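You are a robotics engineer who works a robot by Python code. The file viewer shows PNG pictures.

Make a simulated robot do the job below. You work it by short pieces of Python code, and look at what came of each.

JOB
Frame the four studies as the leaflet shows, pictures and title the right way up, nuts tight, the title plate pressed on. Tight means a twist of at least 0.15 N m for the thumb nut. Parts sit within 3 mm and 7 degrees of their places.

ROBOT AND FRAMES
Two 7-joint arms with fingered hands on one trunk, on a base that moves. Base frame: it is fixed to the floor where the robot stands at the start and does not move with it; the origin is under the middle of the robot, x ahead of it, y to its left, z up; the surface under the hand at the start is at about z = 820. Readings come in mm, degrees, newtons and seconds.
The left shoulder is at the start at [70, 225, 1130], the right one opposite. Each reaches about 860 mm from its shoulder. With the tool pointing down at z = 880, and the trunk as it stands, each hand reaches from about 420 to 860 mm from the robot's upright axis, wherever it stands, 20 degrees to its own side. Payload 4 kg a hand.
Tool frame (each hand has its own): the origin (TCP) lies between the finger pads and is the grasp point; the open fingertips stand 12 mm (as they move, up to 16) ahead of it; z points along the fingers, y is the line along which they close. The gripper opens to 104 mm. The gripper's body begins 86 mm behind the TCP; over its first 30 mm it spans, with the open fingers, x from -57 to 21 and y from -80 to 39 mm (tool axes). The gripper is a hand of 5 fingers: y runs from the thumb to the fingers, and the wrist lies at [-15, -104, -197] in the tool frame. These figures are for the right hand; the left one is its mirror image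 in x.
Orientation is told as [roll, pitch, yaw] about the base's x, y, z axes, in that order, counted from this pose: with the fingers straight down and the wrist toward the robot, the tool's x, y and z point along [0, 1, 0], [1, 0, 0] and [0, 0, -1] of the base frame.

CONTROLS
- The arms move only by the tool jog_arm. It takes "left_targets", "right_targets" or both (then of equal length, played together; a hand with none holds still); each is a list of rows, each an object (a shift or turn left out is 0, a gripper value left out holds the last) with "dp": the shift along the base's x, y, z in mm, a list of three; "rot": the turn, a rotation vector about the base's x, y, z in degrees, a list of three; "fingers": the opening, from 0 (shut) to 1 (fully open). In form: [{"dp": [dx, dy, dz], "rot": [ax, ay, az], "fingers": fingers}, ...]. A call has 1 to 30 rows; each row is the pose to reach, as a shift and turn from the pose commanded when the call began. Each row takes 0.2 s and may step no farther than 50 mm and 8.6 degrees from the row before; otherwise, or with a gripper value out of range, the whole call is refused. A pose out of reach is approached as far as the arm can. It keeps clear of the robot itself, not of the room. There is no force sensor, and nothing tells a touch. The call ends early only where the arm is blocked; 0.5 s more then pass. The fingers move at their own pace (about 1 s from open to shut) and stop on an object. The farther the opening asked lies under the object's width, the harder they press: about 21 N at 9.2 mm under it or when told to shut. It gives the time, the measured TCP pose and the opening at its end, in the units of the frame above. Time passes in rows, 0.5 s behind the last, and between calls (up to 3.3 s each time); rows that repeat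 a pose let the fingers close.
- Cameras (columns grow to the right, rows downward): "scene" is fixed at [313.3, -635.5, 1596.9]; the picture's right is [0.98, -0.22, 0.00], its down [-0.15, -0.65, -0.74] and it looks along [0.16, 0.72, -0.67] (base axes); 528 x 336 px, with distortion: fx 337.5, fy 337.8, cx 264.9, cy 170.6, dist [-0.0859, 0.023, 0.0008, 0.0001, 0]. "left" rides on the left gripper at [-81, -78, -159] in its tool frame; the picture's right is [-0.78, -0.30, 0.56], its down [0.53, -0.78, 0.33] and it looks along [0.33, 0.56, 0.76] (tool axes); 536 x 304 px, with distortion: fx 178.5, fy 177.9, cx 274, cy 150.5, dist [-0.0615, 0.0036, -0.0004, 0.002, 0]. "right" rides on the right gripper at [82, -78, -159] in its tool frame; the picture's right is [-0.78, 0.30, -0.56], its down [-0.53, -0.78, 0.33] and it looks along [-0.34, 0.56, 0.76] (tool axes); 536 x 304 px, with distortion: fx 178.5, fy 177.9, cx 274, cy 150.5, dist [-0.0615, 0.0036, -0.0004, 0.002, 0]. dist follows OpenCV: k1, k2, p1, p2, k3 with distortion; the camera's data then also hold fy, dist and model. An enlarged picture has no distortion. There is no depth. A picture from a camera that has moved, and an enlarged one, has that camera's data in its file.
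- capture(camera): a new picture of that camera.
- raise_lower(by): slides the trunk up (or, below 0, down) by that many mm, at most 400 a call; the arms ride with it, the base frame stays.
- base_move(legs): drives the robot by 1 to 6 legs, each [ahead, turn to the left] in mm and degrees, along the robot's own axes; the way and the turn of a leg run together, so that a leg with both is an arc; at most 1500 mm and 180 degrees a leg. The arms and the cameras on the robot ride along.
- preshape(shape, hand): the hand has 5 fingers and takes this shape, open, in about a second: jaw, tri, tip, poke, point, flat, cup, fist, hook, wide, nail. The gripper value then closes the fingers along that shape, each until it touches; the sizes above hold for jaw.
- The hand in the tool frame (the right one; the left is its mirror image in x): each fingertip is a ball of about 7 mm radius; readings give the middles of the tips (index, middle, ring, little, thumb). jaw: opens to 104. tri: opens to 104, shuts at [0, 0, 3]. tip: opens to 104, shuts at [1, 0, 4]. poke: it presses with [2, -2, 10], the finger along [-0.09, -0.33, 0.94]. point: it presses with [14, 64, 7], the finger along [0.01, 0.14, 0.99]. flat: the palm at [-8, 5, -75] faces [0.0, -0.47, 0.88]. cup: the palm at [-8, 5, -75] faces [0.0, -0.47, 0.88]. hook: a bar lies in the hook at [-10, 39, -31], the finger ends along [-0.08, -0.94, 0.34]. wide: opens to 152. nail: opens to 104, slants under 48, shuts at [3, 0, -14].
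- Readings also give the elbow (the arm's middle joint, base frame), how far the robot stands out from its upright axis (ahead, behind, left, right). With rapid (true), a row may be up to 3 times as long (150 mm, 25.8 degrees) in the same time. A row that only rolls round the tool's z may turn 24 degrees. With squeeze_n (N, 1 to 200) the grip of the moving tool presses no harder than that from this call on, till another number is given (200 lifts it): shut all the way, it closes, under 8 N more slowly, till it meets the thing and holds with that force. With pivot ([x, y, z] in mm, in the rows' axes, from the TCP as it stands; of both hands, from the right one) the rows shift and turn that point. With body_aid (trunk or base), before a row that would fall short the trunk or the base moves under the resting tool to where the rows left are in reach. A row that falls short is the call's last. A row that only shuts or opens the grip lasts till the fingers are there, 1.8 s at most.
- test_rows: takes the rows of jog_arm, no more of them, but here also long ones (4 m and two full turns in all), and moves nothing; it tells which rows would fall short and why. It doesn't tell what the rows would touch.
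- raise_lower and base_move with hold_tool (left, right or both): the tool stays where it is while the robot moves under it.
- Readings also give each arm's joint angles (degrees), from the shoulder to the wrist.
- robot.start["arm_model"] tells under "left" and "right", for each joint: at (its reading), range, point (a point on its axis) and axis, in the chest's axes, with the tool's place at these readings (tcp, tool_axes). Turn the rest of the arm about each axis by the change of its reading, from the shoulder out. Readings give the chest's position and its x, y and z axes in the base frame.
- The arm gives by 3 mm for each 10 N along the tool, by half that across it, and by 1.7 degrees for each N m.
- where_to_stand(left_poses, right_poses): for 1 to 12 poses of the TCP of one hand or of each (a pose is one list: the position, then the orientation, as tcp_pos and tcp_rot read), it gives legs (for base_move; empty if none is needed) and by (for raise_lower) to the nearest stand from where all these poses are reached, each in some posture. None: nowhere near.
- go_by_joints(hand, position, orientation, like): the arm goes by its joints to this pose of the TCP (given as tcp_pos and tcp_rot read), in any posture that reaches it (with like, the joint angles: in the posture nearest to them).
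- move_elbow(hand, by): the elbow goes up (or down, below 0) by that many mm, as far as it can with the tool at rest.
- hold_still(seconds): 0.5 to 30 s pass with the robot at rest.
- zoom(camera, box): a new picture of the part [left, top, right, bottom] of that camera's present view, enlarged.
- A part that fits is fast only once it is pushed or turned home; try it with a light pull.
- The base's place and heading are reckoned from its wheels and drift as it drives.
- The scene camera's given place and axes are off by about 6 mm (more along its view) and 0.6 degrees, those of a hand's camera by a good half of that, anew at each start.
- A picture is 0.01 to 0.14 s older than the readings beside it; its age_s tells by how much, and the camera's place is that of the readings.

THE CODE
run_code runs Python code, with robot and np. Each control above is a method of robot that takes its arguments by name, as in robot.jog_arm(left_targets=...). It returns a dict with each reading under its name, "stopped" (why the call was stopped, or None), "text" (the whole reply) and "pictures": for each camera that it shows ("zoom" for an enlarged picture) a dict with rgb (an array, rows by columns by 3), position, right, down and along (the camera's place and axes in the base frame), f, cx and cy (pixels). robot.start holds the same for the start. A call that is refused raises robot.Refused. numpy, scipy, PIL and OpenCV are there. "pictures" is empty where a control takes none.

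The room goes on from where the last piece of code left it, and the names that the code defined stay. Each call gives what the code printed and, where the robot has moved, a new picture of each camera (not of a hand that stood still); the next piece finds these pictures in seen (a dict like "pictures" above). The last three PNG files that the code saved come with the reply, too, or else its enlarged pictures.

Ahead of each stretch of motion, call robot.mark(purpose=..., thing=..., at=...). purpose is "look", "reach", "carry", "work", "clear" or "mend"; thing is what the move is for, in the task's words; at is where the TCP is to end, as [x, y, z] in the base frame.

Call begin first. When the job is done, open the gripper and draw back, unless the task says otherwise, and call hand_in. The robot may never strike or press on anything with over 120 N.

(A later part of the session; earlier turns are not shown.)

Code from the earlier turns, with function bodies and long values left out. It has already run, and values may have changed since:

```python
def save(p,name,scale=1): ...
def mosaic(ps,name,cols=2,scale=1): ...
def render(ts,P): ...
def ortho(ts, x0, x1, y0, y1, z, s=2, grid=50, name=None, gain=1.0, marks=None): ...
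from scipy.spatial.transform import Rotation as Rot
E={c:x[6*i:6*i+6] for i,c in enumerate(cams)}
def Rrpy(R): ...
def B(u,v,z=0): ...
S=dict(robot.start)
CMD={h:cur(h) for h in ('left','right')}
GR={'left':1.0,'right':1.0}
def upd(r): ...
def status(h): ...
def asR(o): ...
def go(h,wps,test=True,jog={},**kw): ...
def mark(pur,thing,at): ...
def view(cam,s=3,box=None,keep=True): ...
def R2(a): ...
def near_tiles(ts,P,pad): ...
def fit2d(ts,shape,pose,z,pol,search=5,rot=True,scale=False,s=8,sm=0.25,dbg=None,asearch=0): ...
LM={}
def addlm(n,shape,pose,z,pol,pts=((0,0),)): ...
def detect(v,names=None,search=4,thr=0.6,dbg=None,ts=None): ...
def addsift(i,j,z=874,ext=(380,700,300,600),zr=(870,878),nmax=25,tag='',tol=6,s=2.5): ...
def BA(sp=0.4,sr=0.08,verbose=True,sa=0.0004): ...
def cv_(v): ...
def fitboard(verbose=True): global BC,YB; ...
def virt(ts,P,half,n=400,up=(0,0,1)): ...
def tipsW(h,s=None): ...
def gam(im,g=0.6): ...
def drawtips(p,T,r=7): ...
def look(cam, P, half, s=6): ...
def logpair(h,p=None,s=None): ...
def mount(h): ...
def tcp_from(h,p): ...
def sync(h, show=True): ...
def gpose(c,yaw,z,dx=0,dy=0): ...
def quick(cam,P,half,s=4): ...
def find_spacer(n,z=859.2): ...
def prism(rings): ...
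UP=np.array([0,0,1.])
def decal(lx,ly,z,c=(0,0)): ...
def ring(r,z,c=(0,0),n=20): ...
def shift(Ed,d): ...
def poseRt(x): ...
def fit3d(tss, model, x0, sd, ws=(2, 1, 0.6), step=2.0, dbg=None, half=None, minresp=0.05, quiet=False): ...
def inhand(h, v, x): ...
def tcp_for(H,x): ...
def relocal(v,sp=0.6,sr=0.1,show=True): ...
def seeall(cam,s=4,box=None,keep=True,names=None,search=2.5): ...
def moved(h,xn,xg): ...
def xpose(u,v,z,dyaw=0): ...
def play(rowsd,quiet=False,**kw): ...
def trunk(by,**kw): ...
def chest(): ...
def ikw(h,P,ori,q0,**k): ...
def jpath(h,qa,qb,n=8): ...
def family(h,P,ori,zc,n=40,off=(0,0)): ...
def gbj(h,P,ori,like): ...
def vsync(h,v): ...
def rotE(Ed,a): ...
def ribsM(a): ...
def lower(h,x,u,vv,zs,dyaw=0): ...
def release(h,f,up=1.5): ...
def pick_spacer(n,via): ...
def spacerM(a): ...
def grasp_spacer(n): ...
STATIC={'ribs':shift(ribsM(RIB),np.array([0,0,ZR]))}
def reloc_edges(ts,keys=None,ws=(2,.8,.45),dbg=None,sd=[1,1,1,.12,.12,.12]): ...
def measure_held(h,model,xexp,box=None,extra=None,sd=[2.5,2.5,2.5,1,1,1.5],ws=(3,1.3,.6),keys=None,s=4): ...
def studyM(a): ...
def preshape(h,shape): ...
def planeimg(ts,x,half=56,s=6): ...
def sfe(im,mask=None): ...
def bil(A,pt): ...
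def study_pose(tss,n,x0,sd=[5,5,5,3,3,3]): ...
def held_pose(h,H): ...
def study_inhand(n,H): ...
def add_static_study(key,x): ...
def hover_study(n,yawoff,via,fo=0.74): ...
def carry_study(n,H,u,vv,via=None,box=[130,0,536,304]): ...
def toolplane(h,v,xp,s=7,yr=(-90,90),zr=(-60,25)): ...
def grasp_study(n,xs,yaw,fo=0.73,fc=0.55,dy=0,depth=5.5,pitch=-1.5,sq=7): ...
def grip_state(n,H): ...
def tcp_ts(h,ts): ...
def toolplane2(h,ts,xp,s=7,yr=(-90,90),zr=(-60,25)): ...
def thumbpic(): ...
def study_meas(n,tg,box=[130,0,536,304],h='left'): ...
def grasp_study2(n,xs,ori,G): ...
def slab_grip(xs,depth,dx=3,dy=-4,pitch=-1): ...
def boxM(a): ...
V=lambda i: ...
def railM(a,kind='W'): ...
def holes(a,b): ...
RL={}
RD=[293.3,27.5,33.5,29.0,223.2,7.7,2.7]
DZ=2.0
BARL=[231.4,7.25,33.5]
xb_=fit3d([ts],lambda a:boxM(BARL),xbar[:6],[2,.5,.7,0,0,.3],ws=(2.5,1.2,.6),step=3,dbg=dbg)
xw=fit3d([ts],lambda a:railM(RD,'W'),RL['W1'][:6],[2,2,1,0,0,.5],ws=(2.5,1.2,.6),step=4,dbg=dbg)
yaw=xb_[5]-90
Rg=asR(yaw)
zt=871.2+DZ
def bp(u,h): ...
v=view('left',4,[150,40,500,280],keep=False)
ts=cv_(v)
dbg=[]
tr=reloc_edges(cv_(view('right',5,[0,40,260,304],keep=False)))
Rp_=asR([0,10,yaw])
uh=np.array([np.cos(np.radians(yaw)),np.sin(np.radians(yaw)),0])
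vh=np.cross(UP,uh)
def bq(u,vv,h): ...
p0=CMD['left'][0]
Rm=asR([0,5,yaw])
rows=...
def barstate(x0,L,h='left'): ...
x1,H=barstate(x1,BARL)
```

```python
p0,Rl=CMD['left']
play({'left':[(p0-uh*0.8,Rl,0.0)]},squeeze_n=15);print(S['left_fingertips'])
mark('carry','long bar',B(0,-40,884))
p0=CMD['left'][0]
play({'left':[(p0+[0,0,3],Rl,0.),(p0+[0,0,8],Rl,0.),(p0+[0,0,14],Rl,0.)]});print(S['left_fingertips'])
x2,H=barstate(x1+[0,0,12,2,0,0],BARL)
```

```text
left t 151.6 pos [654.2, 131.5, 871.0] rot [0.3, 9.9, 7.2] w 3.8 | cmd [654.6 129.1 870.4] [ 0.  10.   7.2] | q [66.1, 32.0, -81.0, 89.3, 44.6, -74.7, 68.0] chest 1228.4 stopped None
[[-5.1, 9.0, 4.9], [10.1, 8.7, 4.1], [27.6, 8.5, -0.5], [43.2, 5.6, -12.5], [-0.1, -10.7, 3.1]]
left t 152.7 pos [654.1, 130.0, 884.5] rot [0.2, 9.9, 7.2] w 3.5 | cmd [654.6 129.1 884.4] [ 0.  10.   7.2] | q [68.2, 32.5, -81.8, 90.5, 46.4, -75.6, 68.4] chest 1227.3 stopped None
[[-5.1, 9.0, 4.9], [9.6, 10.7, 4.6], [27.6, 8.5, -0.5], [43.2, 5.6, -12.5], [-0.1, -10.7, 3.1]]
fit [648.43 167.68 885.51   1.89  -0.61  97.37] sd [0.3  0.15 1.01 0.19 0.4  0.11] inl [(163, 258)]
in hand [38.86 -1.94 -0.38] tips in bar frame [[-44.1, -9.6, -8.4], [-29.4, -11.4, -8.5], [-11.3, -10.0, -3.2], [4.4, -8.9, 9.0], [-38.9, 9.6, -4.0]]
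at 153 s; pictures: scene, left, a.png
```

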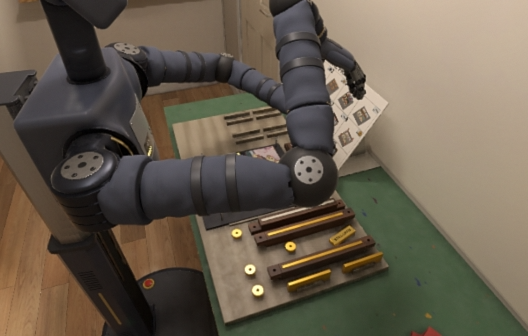

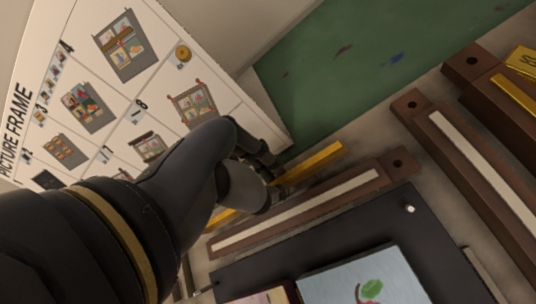

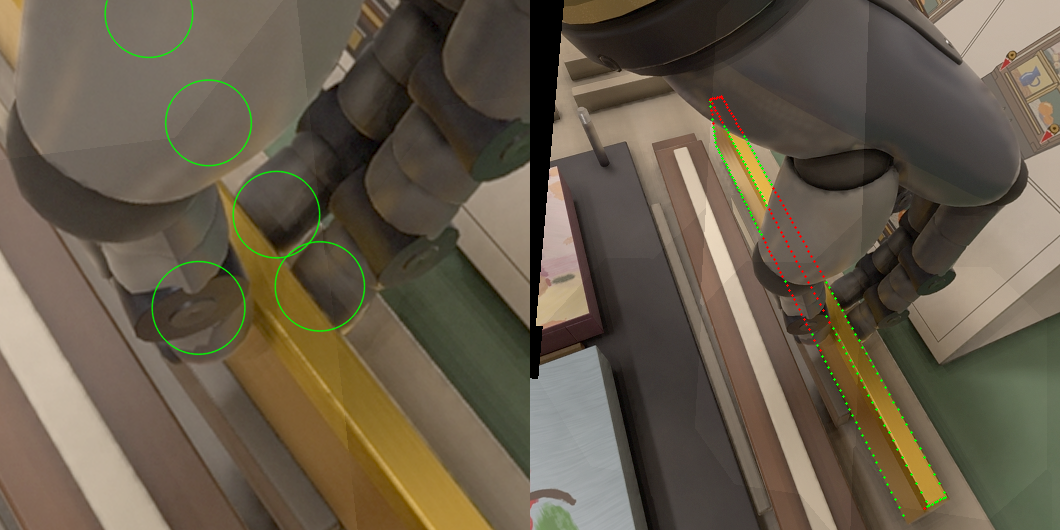

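```python
x2[4]=-0.3;H,_=inhand('left',view('left',6,[250,140,290,160],keep=False),x2)
tg=xpose(0,0,912,90);P,Rt=tcp_for(H,tg);print(P,Rrpy(Rt))
p0=CMD['left'][0]
go('left',[(p0+[0,0,36],None,None),(P+[10,1,9],Rt,None),(P,Rt,None,12)],blend=8,v0=10,v=34,acc=10)
v=view('left',4,[150,40,536,304],keep=False);ts=reloc_edges(cv_(v));dbg=[]
x3=fit3d([ts],lambda a:boxM(BARL),tg,[2,2,1.5,3,.7,1],ws=(3,1.5,.6),step=3,dbg=dbg);print((x3-tg).round(2))
vr=view('right',5,[0,120,220,304],keep=False);tr=reloc_edges(cv_(vr))
x4=fit3d([ts,tr],lambda a:boxM(BARL),x3,[2,2,1.5,3,.7,1],ws=(2,1.2,.6),step=3,dbg=dbg);print((x4-tg).round(2))
mosaic(dbg,'a.png',3)
```

```text
[448.52608259 104.71255834 911.38629293] [-0.04770169  7.90434091  7.05912853]
left t 155.2 pos [445.2, 106.8, 913.5] rot [0.2, 8.2, 7.5] w 3.4 | cmd [448.5 104.7 911.4] [-0.   7.9  7.1] | q [61.7, 39.8, -85.6, 134.3, 36.1, -99.3, 96.3] chest 1229.2 stopped None
board seen off by [ 0.4   0.05 -1.8   0.15  0.04 -0.11]
fit [441.86 143.93 912.41   0.27  -0.29  97.31] sd [0.41 0.17 1.23 0.32 0.54 0.18] inl [(56, 259)]
[-0.03  0.89  0.41  0.27 -0.29  0.  ]
board seen off by [-0.68  0.79 -1.31 -0.1  -0.05 -0.05]
fit [442.26 143.99 911.06   0.2   -0.25  97.21] sd [0.13 0.15 0.41 0.29 0.29 0.09] inl [(58, 259), (38, 168)]
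[ 0.37  0.95 -0.94  0.2  -0.25 -0.09]
at 155 s; pictures: scene, left, a.png
```

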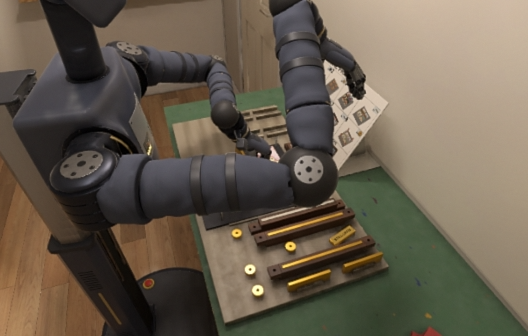

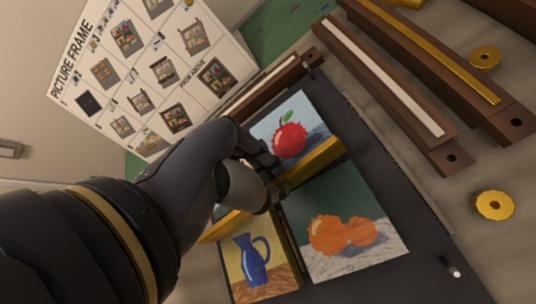

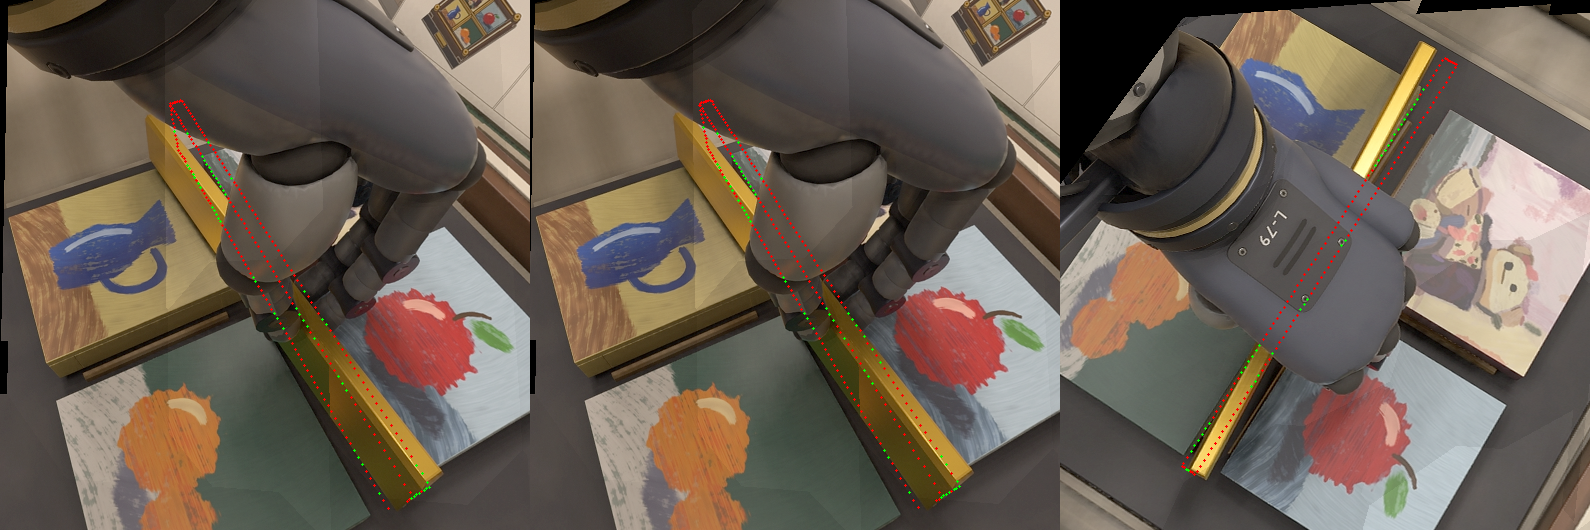

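```python
def score3d(tss,model,x,step=3):
    Ed=model(x[6:]);R,t=poseRt(x);P=[];T=[];nA=[];nB=[]
    for e in Ed:
        L=np.linalg.norm(e[1]-e[0]);n=max(1,int(round(L/(step if L>12 else step/2))))
        for k in range(n): P.append(e[0]+(e[1]-e[0])*(k+.5)/n);T.append((e[1]-e[0])/L);nA.append(e[2]);nB.append(e[3])
    P=np.array(P)@R.T+t;T=np.array(T)@R.T;nA=np.array(nA)@R.T;nB=np.array(nB)@R.T;sc=[]
    for ts in tss:
        D=P-ts[0]['position'];D/=np.linalg.norm(D,axis=1)[:,None];vis=np.minimum((nA*D).sum(1),(nB*D).sum(1))<-0.12
        N=np.cross(D,T);N/=np.maximum(np.linalg.norm(N,axis=1),1e-6)[:,None]
        im=np.log(render(ts,P[vis,None]+N[vis,None]*np.array([-.6,.6])[None,:,None]).astype(float)+20)
        sc.append(np.tanh(np.sqrt(((im[:,0]-im[:,1])**2).mean(-1))/0.15).mean())
    return np.mean(sc)
def multifit(tss,model,x0,sd,starts,dbg=None,step=3):
    out=[]
    for d in starts:
        x=fit3d(tss,model,np.array(x0)+d,sd,ws=(3,1.5,.7),step=step*1.5,quiet=True);out.append((score3d(tss,model,x),x))
    out.sort(key=lambda a:-a[0]);print([round(a[0],2) for a in out])
    return fit3d(tss,model,out[0][1],sd,ws=(1.2,.6),step=step,dbg=dbg)
dbg=[];x4=multifit([ts,tr],lambda a:boxM(BARL),tg,[3,3,2,5,1.5,2],[np.array([du,0,dz,ro,0,dy]) for du,dy in((-4,3),(-3,4.5)) for ro in(0,6) for dz in(0,2)],dbg);print((x4-tg).round(2))
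mosaic(dbg,'a.png',2);print(S['left_fingertips'])
```

```text
[np.float64(0.71), np.float64(0.7), np.float64(0.6), np.float64(0.59), np.float64(0.59), np.float64(0.58), np.float64(0.55), np.float64(0.55)]
fit [437.71 143.82 911.85   8.04   2.2  101.89] sd [0.09 0.13 0.23 0.12 0.14 0.05] inl [(196, 267), (93, 168)]
[-4.18  0.77 -0.15  8.04  2.2   4.58]
[[-4.8, 7.5, 5.0], [11.2, 9.1, 4.2], [26.6, 6.8, 0.1], [43.2, 5.6, -12.5], [-0.4, -9.5, 2.7]]
at 155 s; pictures: a.png
```

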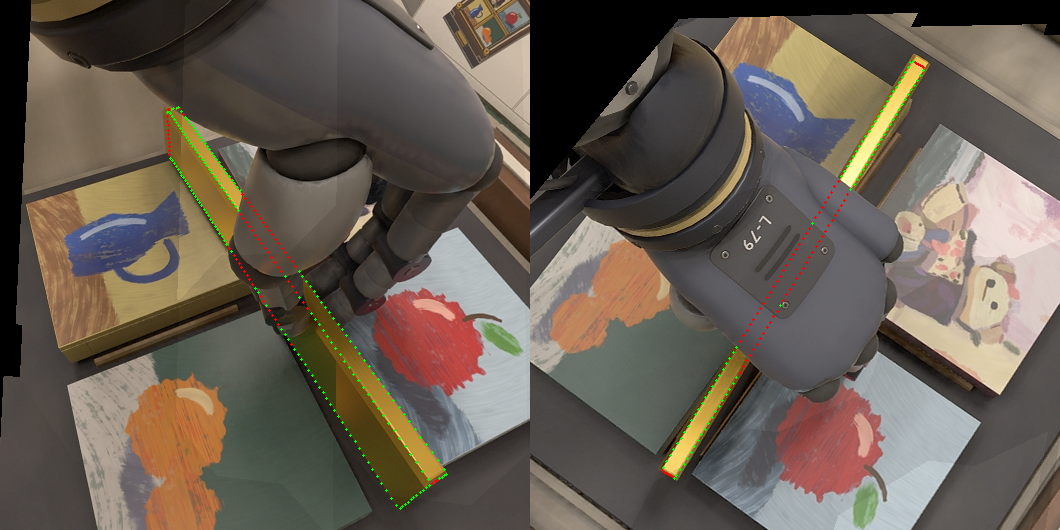

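```python
def adjust(h,x,xg,n=3,lift=0):
    P,R=moved(h,x,xg);p0,R0_=CMD[h];rv=Rot.from_matrix(R@R0_.T).as_rotvec()
    return [(p0+(P-p0)*k/n+[0,0,lift*np.sin(np.pi*k/n)],Rot.from_rotvec(rv*k/n).as_matrix()@R0_,GR[h]) for k in range(1,n+1)]
def two_views(boxl=[150,40,536,304],boxr=[0,120,220,304],sl=4,sr=5):
    return reloc_edges(cv_(view('left',sl,boxl,keep=False))),reloc_edges(cv_(view('right',sr,boxr,keep=False)))
tg=xpose(0,0,910,90)
play({'left':adjust('left',x4,tg,3,3)})
ts,tr=two_views();dbg=[]
x5=multifit([ts,tr],lambda a:boxM(BARL),tg,[3,3,2,3,1.5,1.5],[np.array([du,0,dz,0,0,0]) for du in(-2,0,2) for dz in(-1.5,1.5)],dbg);print((x5-tg).round(2))
def tips_in(h,ts,x):
    p,R=tcp_ts(h,ts);Ro,t=poseRt(x);return ((np.array(S[h+'_fingertips'])@R.T+p-[0,0,DZ]-t)@Ro).round(1).tolist()
print(tips_in('left',ts,x5));mosaic(dbg,'a.png',2)
```

```text
left t 156.1 pos [448.0, 103.1, 908.1] rot [2.8, 0.1, 3.3] w 3.4 | cmd [449.8 103.3 908.3] [2.8 0.1 2.8] | q [62.3, 38.0, -92.3, 136.6, 24.8, -101.4, 96.1] chest 1229.0 stopped None
board seen off by [ 0.79  0.27 -1.4   0.07 -0.02  0.09]
board seen off by [-0.68  0.84 -1.17 -0.1  -0.05 -0.12]
[np.float64(0.7), np.float64(0.7), np.float64(0.62), np.float64(0.6), np.float64(0.59), np.float64(0.55)]
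fit [441.08 142.49 908.75   0.01   1.97  97.75] sd [0.1  0.13 0.19 0.13 0.1  0.05] inl [(186, 267), (64, 168)]
[-0.81 -0.56 -1.25  0.01  1.97  0.44]
[[-44.3, -7.9, -8.0], [-28.6, -10.8, -5.9], [-13.5, -9.8, -0.5], [2.1, -9.9, 13.5], [-38.7, 8.6, -5.3]]
at 156 s; pictures: scene, left, a.png
```

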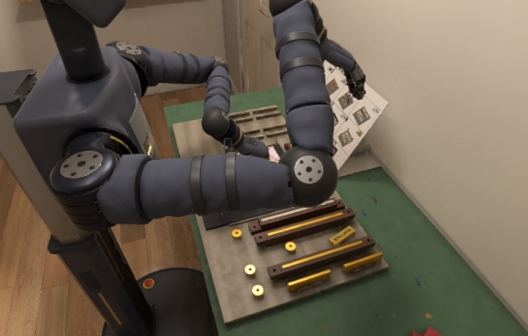

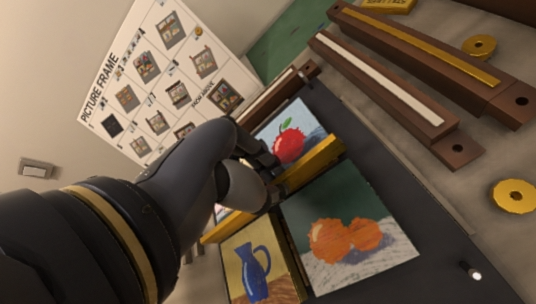

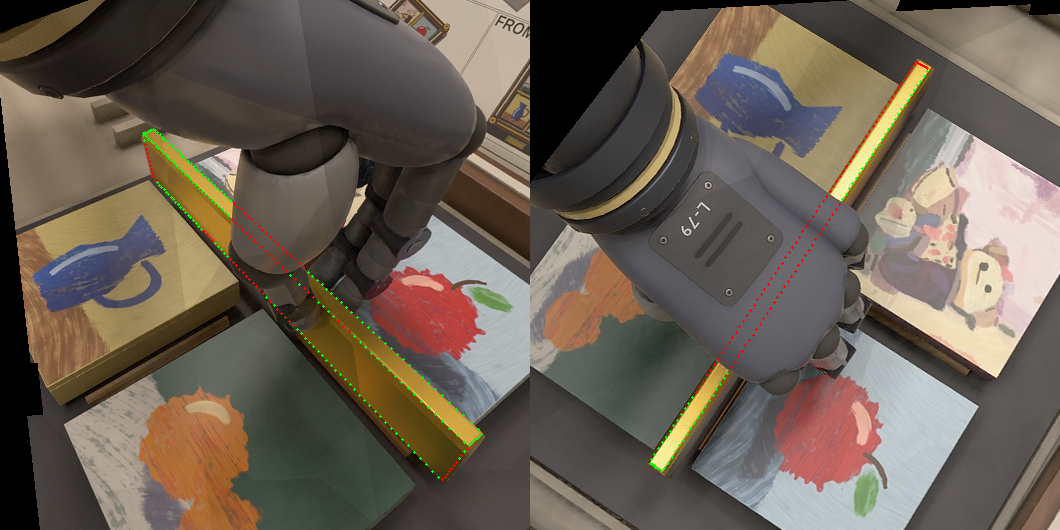

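```python
def barrows(h,x,u,vv,dyaw,zs,keep_pitch=True):
    out=[]
    for z in zs:
        xg=xpose(u,vv,z,dyaw)
        if keep_pitch: xg[4]=x[4]
        out.append((*moved(h,x,xg),GR[h]))
    return out
rows=barrows('left',x5,0,0,90,[905,898,891,885.5]);mark('work','long bar',rows[-1][0])
play({'left':rows})
ts,tr=two_views();dbg=[];tg=xpose(0,0,886,90)
x6=multifit([ts,tr],lambda a:boxM(BARL),tg,[3,3,2,3,1.5,1.5],[np.array([0,0,dz,0,dp,0]) for dp in(1.5,3) for dz in(-1,1.5)],dbg);print((x6-tg).round(2))
print(tips_in('left',ts,x6));mosaic(dbg,'a.png',2)
```

```text
left t 157.2 pos [451.7, 104.8, 887.0] rot [2.8, 0.1, 2.8] w 3.4 | cmd [450.3 103.8 885.1] [2.8 0.1 2.4] | q [60.2, 38.4, -94.1, 134.4, 21.2, -98.3, 95.7] chest 1229.1 stopped None
board seen off by [ 0.75  0.28 -1.19  0.01 -0.07  0.09]
board seen off by [-0.53  0.84 -1.07 -0.1  -0.04 -0.09]
[np.float64(0.67), np.float64(0.67), np.float64(0.67), np.float64(0.58)]
fit [442.99 142.92 887.79   0.11   1.6   97.64] sd [0.09 0.12 0.17 0.19 0.09 0.05] inl [(157, 267), (89, 168)]
[ 1.1  -0.13  1.79  0.11  1.6   0.33]
[[-44.2, -8.0, -8.1], [-28.5, -11.0, -6.1], [-13.3, -10.0, -0.8], [2.3, -10.2, 13.0], [-38.6, 8.5, -5.4]]
at 157 s; pictures: scene, left, a.png
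```

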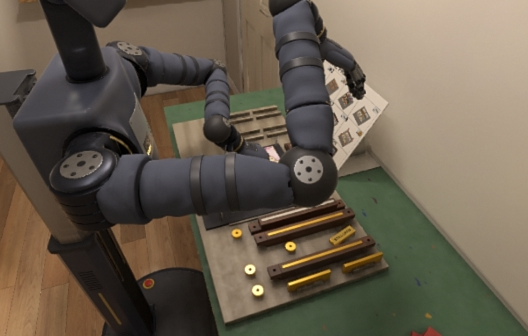

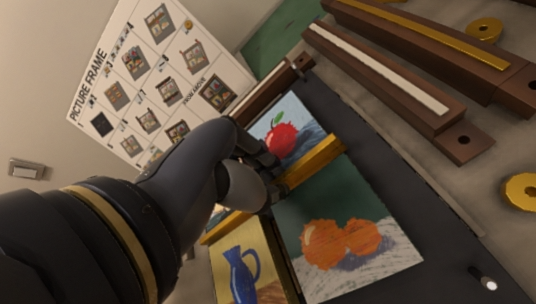

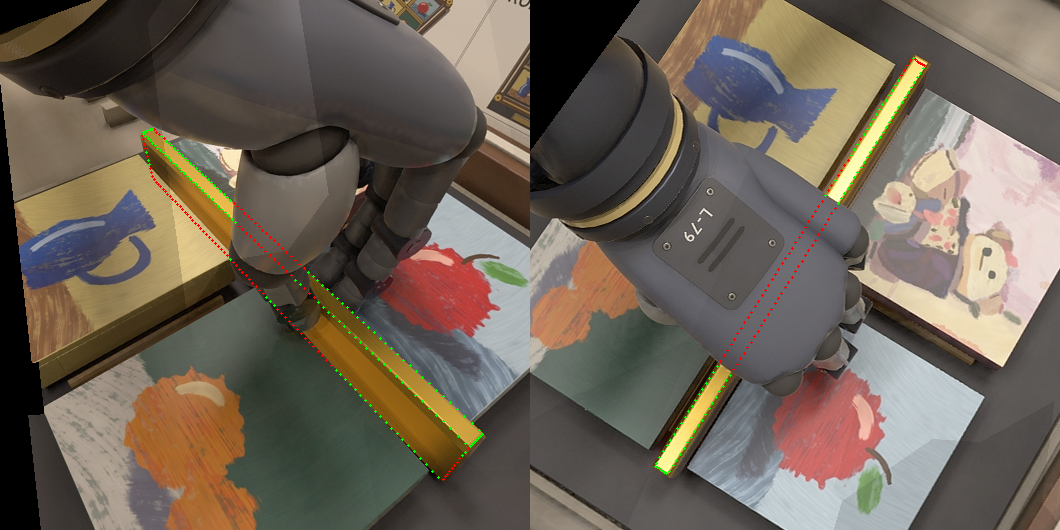

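```python
rows=barrows('left',x6,0,0,90,[886.3]);p1,R1,_=rows[0]
play({'left':[(p1,R1,0.0),(p1,R1,0.0),(p1,R1,0.12)]});print(S['left_fingertips'])
ts,tr=two_views();dbg=[];tg=xpose(0,0,880,90)
x7=multifit([ts,tr],lambda a:boxM(BARL),tg,[3,3,2,5,1.5,1.5],[np.array([du,0,0,du*1.7,0,0]) for du in(-3,-1,1,3)],dbg);print((x7-tg).round(2))
mosaic(dbg,'a.png',2)
```

```text
left t 158.9 pos [447.7, 102.6, 886.0] rot [2.9, 0.0, 2.3] w 13.7 | cmd [449.  103.9 883.6] [ 2.8 -0.1  2.1] | q [60.1, 38.6, -94.4, 134.6, 20.7, -97.8, 95.4] chest 1229.1 stopped None
[[-4.2, 13.5, 4.3], [11.3, 13.2, 4.4], [27.0, 12.0, -0.1], [42.6, 9.5, -11.8], [-0.7, -14.9, 3.2]]
board seen off by [ 1.67 -0.22 -1.44  0.41  0.05 -0.  ]
board seen off by [ 0.55  0.94 -0.51 -0.11 -0.02 -0.13]
[np.float64(0.62), np.float64(0.61), np.float64(0.55), np.float64(0.5)]
fit [441.93 141.75 882.88   1.79   0.06  97.17] sd [0.1  0.13 0.18 0.43 0.1  0.06] inl [(136, 267), (74, 168)]
[ 0.04 -1.3   2.88  1.79  0.06 -0.14]
at 159 s; pictures: scene, left, a.png
```

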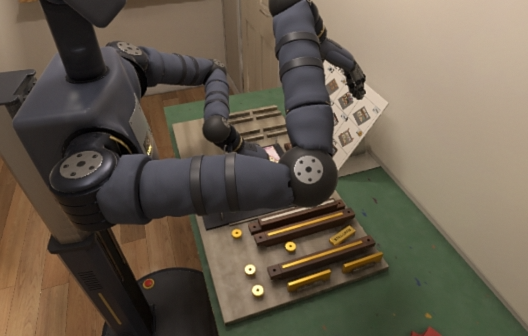

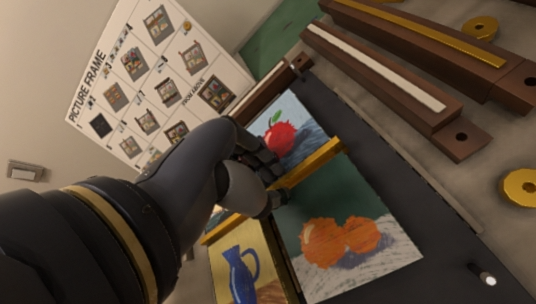

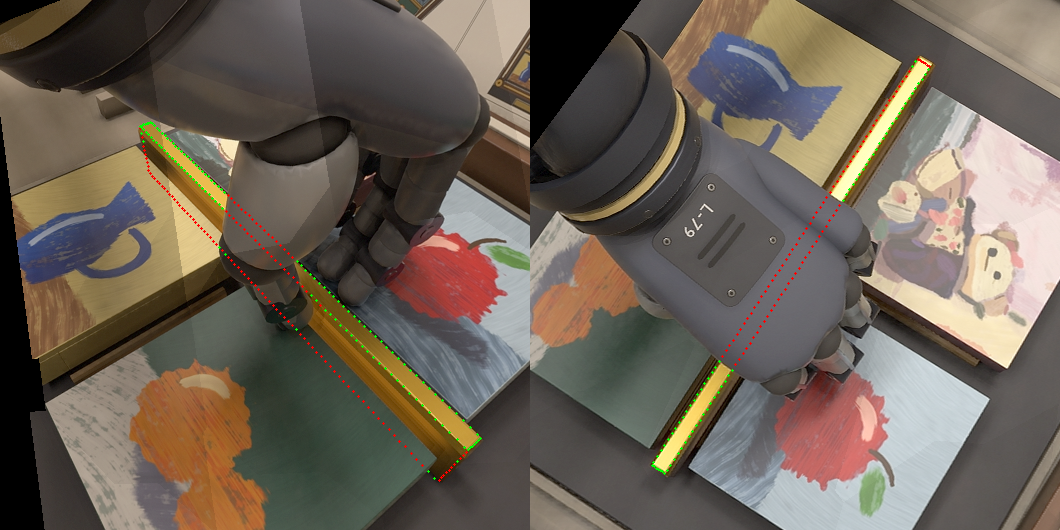

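```python
RL['W1'][:6]=[616.1,149.0,871,0,0,95.25]
p0=CMD['left'][0];mark('clear','long bar',p0+[0,0,30])
xw=RL['W1'][:6].copy();yaw=xw[5]-90;G=gpose(xw,yaw,871+DZ-6+3.7,2.5)
mark('reach','side rail',G)
go('left',[(p0+[0,0,10],None,0.12,10),(p0+[0,0,28],None,0.12),(G+[0,0,42],yaw,0.42),(G+[0,0,24],yaw,0.42,16)],blend=6,v0=8)
sync('left')
v=view('left',4,[150,40,536,304],keep=False);ts=cv_(v);dbg=[]
xw2=fit3d([ts],lambda a:railM(RD,'W'),xw,[2,2,1,0,0,.5],ws=(2.5,1.2,.6),step=4,dbg=dbg);print((xw2-xw).round(2))
vr=seeall('right',5,[0,60,300,304],keep=False,names=['stud','holeW2','holeG']);tr=cv_(vr);print(list(vr['obs']))
tg=xpose(0,0,881,90);x7=fit3d([tr],lambda a:boxM(BARL),tg,[3,3,2,2,.1,1.5],ws=(2.5,1.2,.6),step=3,dbg=dbg);print((x7-tg).round(2))
vs=look('scene',B(0,-60,875),70);mosaic(dbg+[gam(virt(cv_(vs),B(0,-60,875),70,530)['rgb'])],'a.png',3)
```

```text
left t 161.2 pos [616.4, 147.4, 895.3] rot [0.1, 0.1, 5.4] w 43.5 | cmd [616.3 146.5 894.7] [0.  0.  5.2] | q [66.7, 41.2, -85.4, 107.7, 33.9, -75.4, 78.4] chest 1227.7 stopped None
sync left [-1.09  0.74 -0.04] [0.12 0.16 0.18] cam-tcp [-1.66 -0.22 -0.92]
fit [615.19 148.81 871.83   0.     0.    95.48] sd [0.06 0.09 0.14 0.02] inl [(320, 539)]
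[-0.91 -0.19  0.83  0.    0.    0.23]
relocal right 8 pts e [-0.69  0.58  1.34  0.   -0.05 -0.03] res med 0.18 max 0.67
['studTL.0', 'studTR.0', 'holeW2a.0', 'holeW2b.0', 'holeG1a.0', 'holeG1b.0', 'holeG2a.0', 'holeG2b.0']
fit [442.14 143.32 882.37  -0.32  -0.01  97.18] sd [0.2  0.36 1.53 1.99 0.1  0.09] inl [(135, 168)]
[ 0.25  0.27  1.37 -0.32 -0.01 -0.12]
at 161 s; pictures: scene, left, a.png
```

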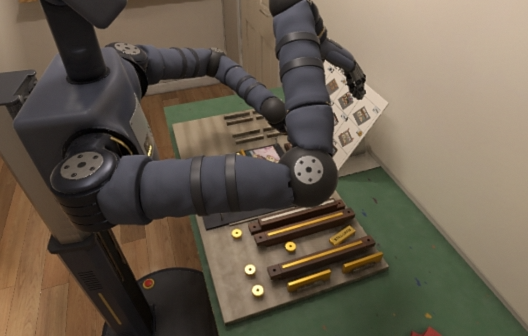

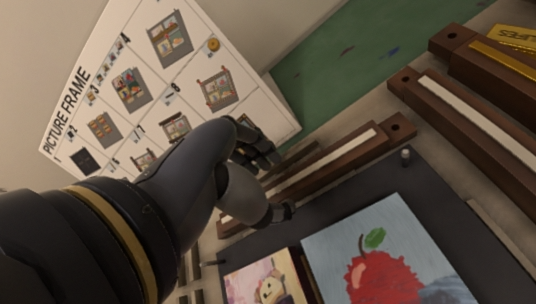

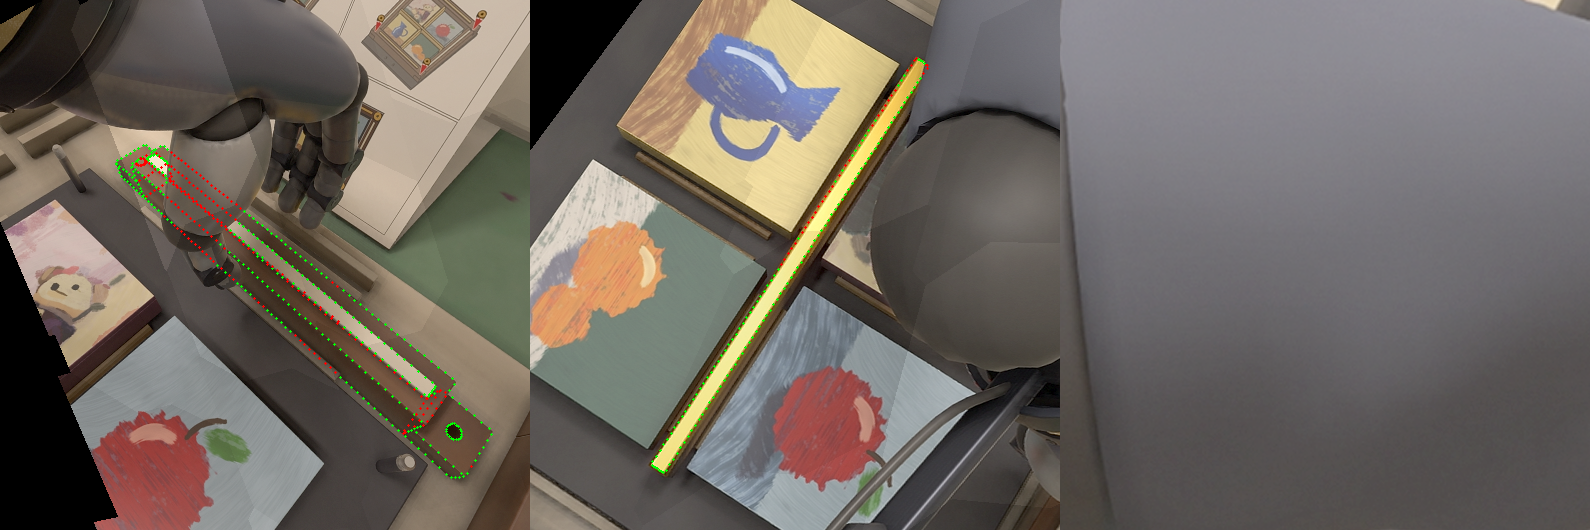

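```python
import inspect
names=['status','sync','mark','go','plan','play','relrows','grip','preshape','trunk','gbj','trow','gpose','asR','rpyR','Rrpy','tipsW','family','ikw','fk','zm','view','look','quick','cv_','seeall','detect','relocal','BA','fitboard','reloc_edges','two_views','ortho','virt','gam','drawtips','mosaic','fit2d','fit3d','multifit','boxM','railM','ring','prism','decal','shift','rotE','studyM','study_pose','xpose','poseRt','inhand','tcp_ts','tcp_for','held_pose','moved','lower','adjust','barrows','barstate','tips_in','measure_held','B']
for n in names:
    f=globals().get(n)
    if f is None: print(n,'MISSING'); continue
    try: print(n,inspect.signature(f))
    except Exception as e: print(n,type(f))
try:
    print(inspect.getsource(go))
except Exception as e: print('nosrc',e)
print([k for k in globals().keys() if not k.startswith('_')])
status()
```

```text
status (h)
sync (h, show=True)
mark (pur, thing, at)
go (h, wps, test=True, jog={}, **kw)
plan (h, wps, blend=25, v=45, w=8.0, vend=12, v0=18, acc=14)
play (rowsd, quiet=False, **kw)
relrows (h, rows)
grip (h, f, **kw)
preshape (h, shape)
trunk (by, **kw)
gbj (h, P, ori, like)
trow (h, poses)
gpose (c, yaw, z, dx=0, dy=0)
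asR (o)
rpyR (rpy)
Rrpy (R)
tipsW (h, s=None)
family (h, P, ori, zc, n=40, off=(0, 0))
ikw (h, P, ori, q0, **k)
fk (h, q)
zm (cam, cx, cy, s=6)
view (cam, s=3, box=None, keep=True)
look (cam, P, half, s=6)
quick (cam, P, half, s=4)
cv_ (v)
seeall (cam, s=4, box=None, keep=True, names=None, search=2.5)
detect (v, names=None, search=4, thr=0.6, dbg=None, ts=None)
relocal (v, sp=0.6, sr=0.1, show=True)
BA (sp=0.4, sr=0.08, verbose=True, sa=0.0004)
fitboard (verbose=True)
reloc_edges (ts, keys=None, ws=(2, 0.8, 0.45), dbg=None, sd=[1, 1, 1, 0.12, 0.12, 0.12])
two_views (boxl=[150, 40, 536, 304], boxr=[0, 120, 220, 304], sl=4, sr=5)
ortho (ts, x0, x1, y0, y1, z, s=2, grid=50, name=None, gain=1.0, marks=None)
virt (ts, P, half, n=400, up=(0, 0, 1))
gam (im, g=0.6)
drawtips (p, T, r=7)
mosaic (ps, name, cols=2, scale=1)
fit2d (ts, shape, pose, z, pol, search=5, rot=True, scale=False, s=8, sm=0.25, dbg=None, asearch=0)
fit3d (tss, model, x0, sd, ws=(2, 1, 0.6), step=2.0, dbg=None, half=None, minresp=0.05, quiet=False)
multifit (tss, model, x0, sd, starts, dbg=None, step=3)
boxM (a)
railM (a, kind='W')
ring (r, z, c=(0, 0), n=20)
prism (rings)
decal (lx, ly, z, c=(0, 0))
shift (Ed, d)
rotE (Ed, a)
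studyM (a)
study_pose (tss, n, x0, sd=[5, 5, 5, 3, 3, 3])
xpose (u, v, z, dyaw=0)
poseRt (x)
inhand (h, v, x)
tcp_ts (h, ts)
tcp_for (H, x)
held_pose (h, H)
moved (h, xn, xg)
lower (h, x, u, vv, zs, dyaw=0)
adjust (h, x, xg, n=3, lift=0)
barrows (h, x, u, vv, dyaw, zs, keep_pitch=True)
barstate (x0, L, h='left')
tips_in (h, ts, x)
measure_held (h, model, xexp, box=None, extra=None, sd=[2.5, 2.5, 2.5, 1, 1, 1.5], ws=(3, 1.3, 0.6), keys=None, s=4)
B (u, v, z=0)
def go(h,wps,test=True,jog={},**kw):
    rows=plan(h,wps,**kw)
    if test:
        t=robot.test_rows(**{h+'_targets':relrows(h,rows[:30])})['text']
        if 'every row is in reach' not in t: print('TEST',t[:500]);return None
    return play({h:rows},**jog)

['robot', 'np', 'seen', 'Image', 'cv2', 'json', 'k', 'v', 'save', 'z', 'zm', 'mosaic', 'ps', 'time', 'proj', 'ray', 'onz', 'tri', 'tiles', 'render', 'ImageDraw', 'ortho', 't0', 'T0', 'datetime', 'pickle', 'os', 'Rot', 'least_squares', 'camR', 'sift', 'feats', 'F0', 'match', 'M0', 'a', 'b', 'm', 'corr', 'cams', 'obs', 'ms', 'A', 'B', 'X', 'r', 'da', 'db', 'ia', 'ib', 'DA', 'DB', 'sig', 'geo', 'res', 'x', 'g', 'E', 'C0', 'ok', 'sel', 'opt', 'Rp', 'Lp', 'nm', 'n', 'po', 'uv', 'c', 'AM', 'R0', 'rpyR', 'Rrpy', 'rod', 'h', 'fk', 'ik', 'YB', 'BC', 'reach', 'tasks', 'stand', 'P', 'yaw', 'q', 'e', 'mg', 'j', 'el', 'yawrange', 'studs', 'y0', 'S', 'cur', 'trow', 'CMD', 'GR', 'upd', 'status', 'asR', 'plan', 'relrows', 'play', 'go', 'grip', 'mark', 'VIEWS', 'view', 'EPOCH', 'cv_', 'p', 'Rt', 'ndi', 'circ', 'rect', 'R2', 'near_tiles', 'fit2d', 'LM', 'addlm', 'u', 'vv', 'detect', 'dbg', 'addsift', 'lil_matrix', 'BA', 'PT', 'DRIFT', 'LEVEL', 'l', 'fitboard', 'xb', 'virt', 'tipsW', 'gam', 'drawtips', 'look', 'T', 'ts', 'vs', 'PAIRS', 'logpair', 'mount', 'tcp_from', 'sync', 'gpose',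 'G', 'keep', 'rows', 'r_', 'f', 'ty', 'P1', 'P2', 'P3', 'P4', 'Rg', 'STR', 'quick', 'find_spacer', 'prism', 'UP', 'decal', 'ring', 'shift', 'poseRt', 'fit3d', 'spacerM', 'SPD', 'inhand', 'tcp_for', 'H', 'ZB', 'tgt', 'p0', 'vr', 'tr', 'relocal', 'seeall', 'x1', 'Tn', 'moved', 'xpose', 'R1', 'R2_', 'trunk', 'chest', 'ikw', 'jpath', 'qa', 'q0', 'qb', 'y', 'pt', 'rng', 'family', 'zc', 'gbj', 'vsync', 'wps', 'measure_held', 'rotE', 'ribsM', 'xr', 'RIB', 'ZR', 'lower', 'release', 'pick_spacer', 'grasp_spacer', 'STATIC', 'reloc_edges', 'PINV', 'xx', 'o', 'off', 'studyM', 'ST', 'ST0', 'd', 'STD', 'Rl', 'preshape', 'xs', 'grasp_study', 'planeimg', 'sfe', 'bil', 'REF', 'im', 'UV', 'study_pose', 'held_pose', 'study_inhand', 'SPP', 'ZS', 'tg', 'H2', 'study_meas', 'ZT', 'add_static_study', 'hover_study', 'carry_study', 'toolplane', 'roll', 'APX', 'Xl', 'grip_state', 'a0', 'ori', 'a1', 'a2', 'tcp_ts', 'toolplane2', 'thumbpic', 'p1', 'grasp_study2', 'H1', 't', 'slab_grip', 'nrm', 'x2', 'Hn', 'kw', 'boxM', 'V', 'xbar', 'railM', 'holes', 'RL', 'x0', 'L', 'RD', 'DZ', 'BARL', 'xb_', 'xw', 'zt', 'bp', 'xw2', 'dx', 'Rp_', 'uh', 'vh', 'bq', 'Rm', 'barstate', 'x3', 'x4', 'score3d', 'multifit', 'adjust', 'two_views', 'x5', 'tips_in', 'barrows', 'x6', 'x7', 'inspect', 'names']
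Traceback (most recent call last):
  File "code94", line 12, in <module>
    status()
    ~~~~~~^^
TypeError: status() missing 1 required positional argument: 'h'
at 161 s; pictures: none, as the robot has not moved
```

```python
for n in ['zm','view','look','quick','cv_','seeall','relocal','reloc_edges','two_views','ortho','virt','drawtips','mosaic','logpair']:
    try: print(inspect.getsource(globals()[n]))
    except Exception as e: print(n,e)
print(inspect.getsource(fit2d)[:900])
print(list(LM.keys())[:60],len(LM)); print(STATIC.keys()); print(E)
status('left');status('right')
for c in ['scene','left','right']:
    p=robot.capture(camera=c)['pictures'][c];save(p,c+'.png',2)
```

```text
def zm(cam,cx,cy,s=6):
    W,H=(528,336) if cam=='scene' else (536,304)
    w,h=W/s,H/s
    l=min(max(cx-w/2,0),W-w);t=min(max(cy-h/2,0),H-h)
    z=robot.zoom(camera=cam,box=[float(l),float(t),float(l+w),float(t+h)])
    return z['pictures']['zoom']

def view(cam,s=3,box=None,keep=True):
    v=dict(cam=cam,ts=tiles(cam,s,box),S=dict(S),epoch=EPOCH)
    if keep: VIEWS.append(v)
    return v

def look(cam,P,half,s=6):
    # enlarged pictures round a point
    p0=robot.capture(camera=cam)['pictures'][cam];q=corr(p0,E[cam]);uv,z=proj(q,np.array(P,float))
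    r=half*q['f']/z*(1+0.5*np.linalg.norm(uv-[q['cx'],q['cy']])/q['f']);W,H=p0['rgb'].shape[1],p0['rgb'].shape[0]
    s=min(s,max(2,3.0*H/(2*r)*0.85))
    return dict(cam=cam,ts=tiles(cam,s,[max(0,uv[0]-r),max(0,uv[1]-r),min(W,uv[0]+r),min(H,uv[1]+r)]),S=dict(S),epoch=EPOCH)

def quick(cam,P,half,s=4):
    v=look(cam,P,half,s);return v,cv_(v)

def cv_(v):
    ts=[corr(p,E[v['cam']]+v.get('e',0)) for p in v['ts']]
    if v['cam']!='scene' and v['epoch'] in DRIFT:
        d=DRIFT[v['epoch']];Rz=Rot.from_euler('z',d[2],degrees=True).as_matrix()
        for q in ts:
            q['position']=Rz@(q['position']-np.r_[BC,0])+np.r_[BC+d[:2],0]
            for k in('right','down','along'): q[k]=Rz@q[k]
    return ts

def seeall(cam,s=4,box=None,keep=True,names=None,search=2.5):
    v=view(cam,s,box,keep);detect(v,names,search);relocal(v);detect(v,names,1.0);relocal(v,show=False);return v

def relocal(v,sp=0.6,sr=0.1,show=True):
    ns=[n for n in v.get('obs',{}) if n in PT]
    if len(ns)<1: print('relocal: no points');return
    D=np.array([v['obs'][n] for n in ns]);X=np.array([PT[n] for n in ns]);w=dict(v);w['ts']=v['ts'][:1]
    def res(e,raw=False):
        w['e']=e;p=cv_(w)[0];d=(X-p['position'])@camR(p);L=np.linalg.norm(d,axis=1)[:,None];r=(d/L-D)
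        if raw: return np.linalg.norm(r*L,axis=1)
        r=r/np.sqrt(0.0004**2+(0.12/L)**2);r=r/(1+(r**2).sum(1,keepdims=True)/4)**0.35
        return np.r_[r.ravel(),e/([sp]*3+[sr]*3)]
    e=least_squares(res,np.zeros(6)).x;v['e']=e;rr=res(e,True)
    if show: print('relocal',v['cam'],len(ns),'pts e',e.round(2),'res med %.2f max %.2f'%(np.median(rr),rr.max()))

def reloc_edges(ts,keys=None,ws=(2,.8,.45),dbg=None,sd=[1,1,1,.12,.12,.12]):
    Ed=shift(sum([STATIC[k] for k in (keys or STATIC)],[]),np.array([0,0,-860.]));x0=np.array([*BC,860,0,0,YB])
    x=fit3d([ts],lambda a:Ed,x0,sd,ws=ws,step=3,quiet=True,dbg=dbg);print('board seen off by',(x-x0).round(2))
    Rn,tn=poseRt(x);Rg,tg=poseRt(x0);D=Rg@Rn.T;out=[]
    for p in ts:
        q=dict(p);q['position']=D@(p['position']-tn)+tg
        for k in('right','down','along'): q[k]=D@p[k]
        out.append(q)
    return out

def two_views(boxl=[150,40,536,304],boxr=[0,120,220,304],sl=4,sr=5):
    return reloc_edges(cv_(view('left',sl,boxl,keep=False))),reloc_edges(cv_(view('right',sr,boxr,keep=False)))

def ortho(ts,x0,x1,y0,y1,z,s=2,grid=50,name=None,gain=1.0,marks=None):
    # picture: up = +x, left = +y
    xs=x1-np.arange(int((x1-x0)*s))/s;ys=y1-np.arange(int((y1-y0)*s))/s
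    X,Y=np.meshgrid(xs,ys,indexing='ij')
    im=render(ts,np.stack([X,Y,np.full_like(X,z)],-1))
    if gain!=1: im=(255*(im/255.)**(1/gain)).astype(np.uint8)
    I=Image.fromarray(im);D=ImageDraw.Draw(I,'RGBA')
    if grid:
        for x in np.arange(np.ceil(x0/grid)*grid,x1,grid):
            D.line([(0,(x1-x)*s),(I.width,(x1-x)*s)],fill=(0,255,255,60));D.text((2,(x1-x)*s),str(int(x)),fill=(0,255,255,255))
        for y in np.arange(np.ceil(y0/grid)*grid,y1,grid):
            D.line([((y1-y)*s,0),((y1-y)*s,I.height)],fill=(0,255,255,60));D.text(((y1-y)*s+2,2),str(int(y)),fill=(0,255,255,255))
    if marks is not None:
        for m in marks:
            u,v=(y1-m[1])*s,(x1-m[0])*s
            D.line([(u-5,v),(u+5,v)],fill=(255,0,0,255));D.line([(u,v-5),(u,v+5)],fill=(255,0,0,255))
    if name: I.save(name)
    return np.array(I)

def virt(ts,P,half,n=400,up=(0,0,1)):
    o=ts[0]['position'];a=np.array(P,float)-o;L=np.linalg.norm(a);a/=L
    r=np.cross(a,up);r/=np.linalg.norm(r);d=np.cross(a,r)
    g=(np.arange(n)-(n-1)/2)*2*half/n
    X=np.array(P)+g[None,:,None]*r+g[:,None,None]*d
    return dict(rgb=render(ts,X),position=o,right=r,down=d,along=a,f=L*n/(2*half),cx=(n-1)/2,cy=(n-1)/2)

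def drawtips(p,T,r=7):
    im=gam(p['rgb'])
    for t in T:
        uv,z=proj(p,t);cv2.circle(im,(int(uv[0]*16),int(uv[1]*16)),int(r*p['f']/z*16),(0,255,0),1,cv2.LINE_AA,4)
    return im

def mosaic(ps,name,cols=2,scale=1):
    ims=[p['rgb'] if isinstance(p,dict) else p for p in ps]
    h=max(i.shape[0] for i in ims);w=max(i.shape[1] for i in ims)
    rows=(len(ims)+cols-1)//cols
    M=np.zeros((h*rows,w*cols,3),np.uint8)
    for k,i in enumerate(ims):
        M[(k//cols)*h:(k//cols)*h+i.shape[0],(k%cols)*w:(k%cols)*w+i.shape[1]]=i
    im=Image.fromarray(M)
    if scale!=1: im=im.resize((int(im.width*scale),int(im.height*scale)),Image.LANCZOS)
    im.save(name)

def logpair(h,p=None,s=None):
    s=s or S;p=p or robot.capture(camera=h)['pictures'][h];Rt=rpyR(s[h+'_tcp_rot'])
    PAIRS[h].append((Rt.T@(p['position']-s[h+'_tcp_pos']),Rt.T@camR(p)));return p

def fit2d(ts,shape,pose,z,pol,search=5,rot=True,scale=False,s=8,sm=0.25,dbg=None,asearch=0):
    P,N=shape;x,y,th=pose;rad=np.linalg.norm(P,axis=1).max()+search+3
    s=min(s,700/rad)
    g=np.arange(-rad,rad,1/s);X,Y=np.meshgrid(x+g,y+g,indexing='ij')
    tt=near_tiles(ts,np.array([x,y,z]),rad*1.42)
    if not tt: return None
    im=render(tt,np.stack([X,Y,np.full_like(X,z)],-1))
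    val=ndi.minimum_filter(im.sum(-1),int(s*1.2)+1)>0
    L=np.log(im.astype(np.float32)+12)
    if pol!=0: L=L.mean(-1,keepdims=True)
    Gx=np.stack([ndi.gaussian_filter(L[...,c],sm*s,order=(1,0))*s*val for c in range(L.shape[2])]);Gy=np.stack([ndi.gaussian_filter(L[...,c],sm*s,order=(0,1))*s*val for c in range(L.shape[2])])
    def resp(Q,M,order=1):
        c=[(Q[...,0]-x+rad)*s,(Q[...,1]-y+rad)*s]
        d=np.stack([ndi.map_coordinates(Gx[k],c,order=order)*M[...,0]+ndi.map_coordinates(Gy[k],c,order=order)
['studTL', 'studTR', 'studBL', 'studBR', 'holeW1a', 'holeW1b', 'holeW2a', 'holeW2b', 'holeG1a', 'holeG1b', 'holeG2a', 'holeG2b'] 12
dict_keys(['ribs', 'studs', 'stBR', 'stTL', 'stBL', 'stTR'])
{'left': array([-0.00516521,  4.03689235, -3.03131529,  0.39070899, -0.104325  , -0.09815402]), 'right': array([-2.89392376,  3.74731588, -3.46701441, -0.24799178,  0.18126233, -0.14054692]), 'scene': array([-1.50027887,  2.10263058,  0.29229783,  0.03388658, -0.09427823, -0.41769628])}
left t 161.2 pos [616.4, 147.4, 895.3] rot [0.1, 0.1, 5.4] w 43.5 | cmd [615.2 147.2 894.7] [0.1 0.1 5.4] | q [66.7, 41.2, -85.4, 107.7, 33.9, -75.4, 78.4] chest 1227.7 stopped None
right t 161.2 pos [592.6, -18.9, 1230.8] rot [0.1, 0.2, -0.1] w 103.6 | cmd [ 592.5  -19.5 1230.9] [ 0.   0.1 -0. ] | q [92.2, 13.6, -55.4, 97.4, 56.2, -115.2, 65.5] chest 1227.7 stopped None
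at 161 s; pictures: scene.png, left.png, right.png
```

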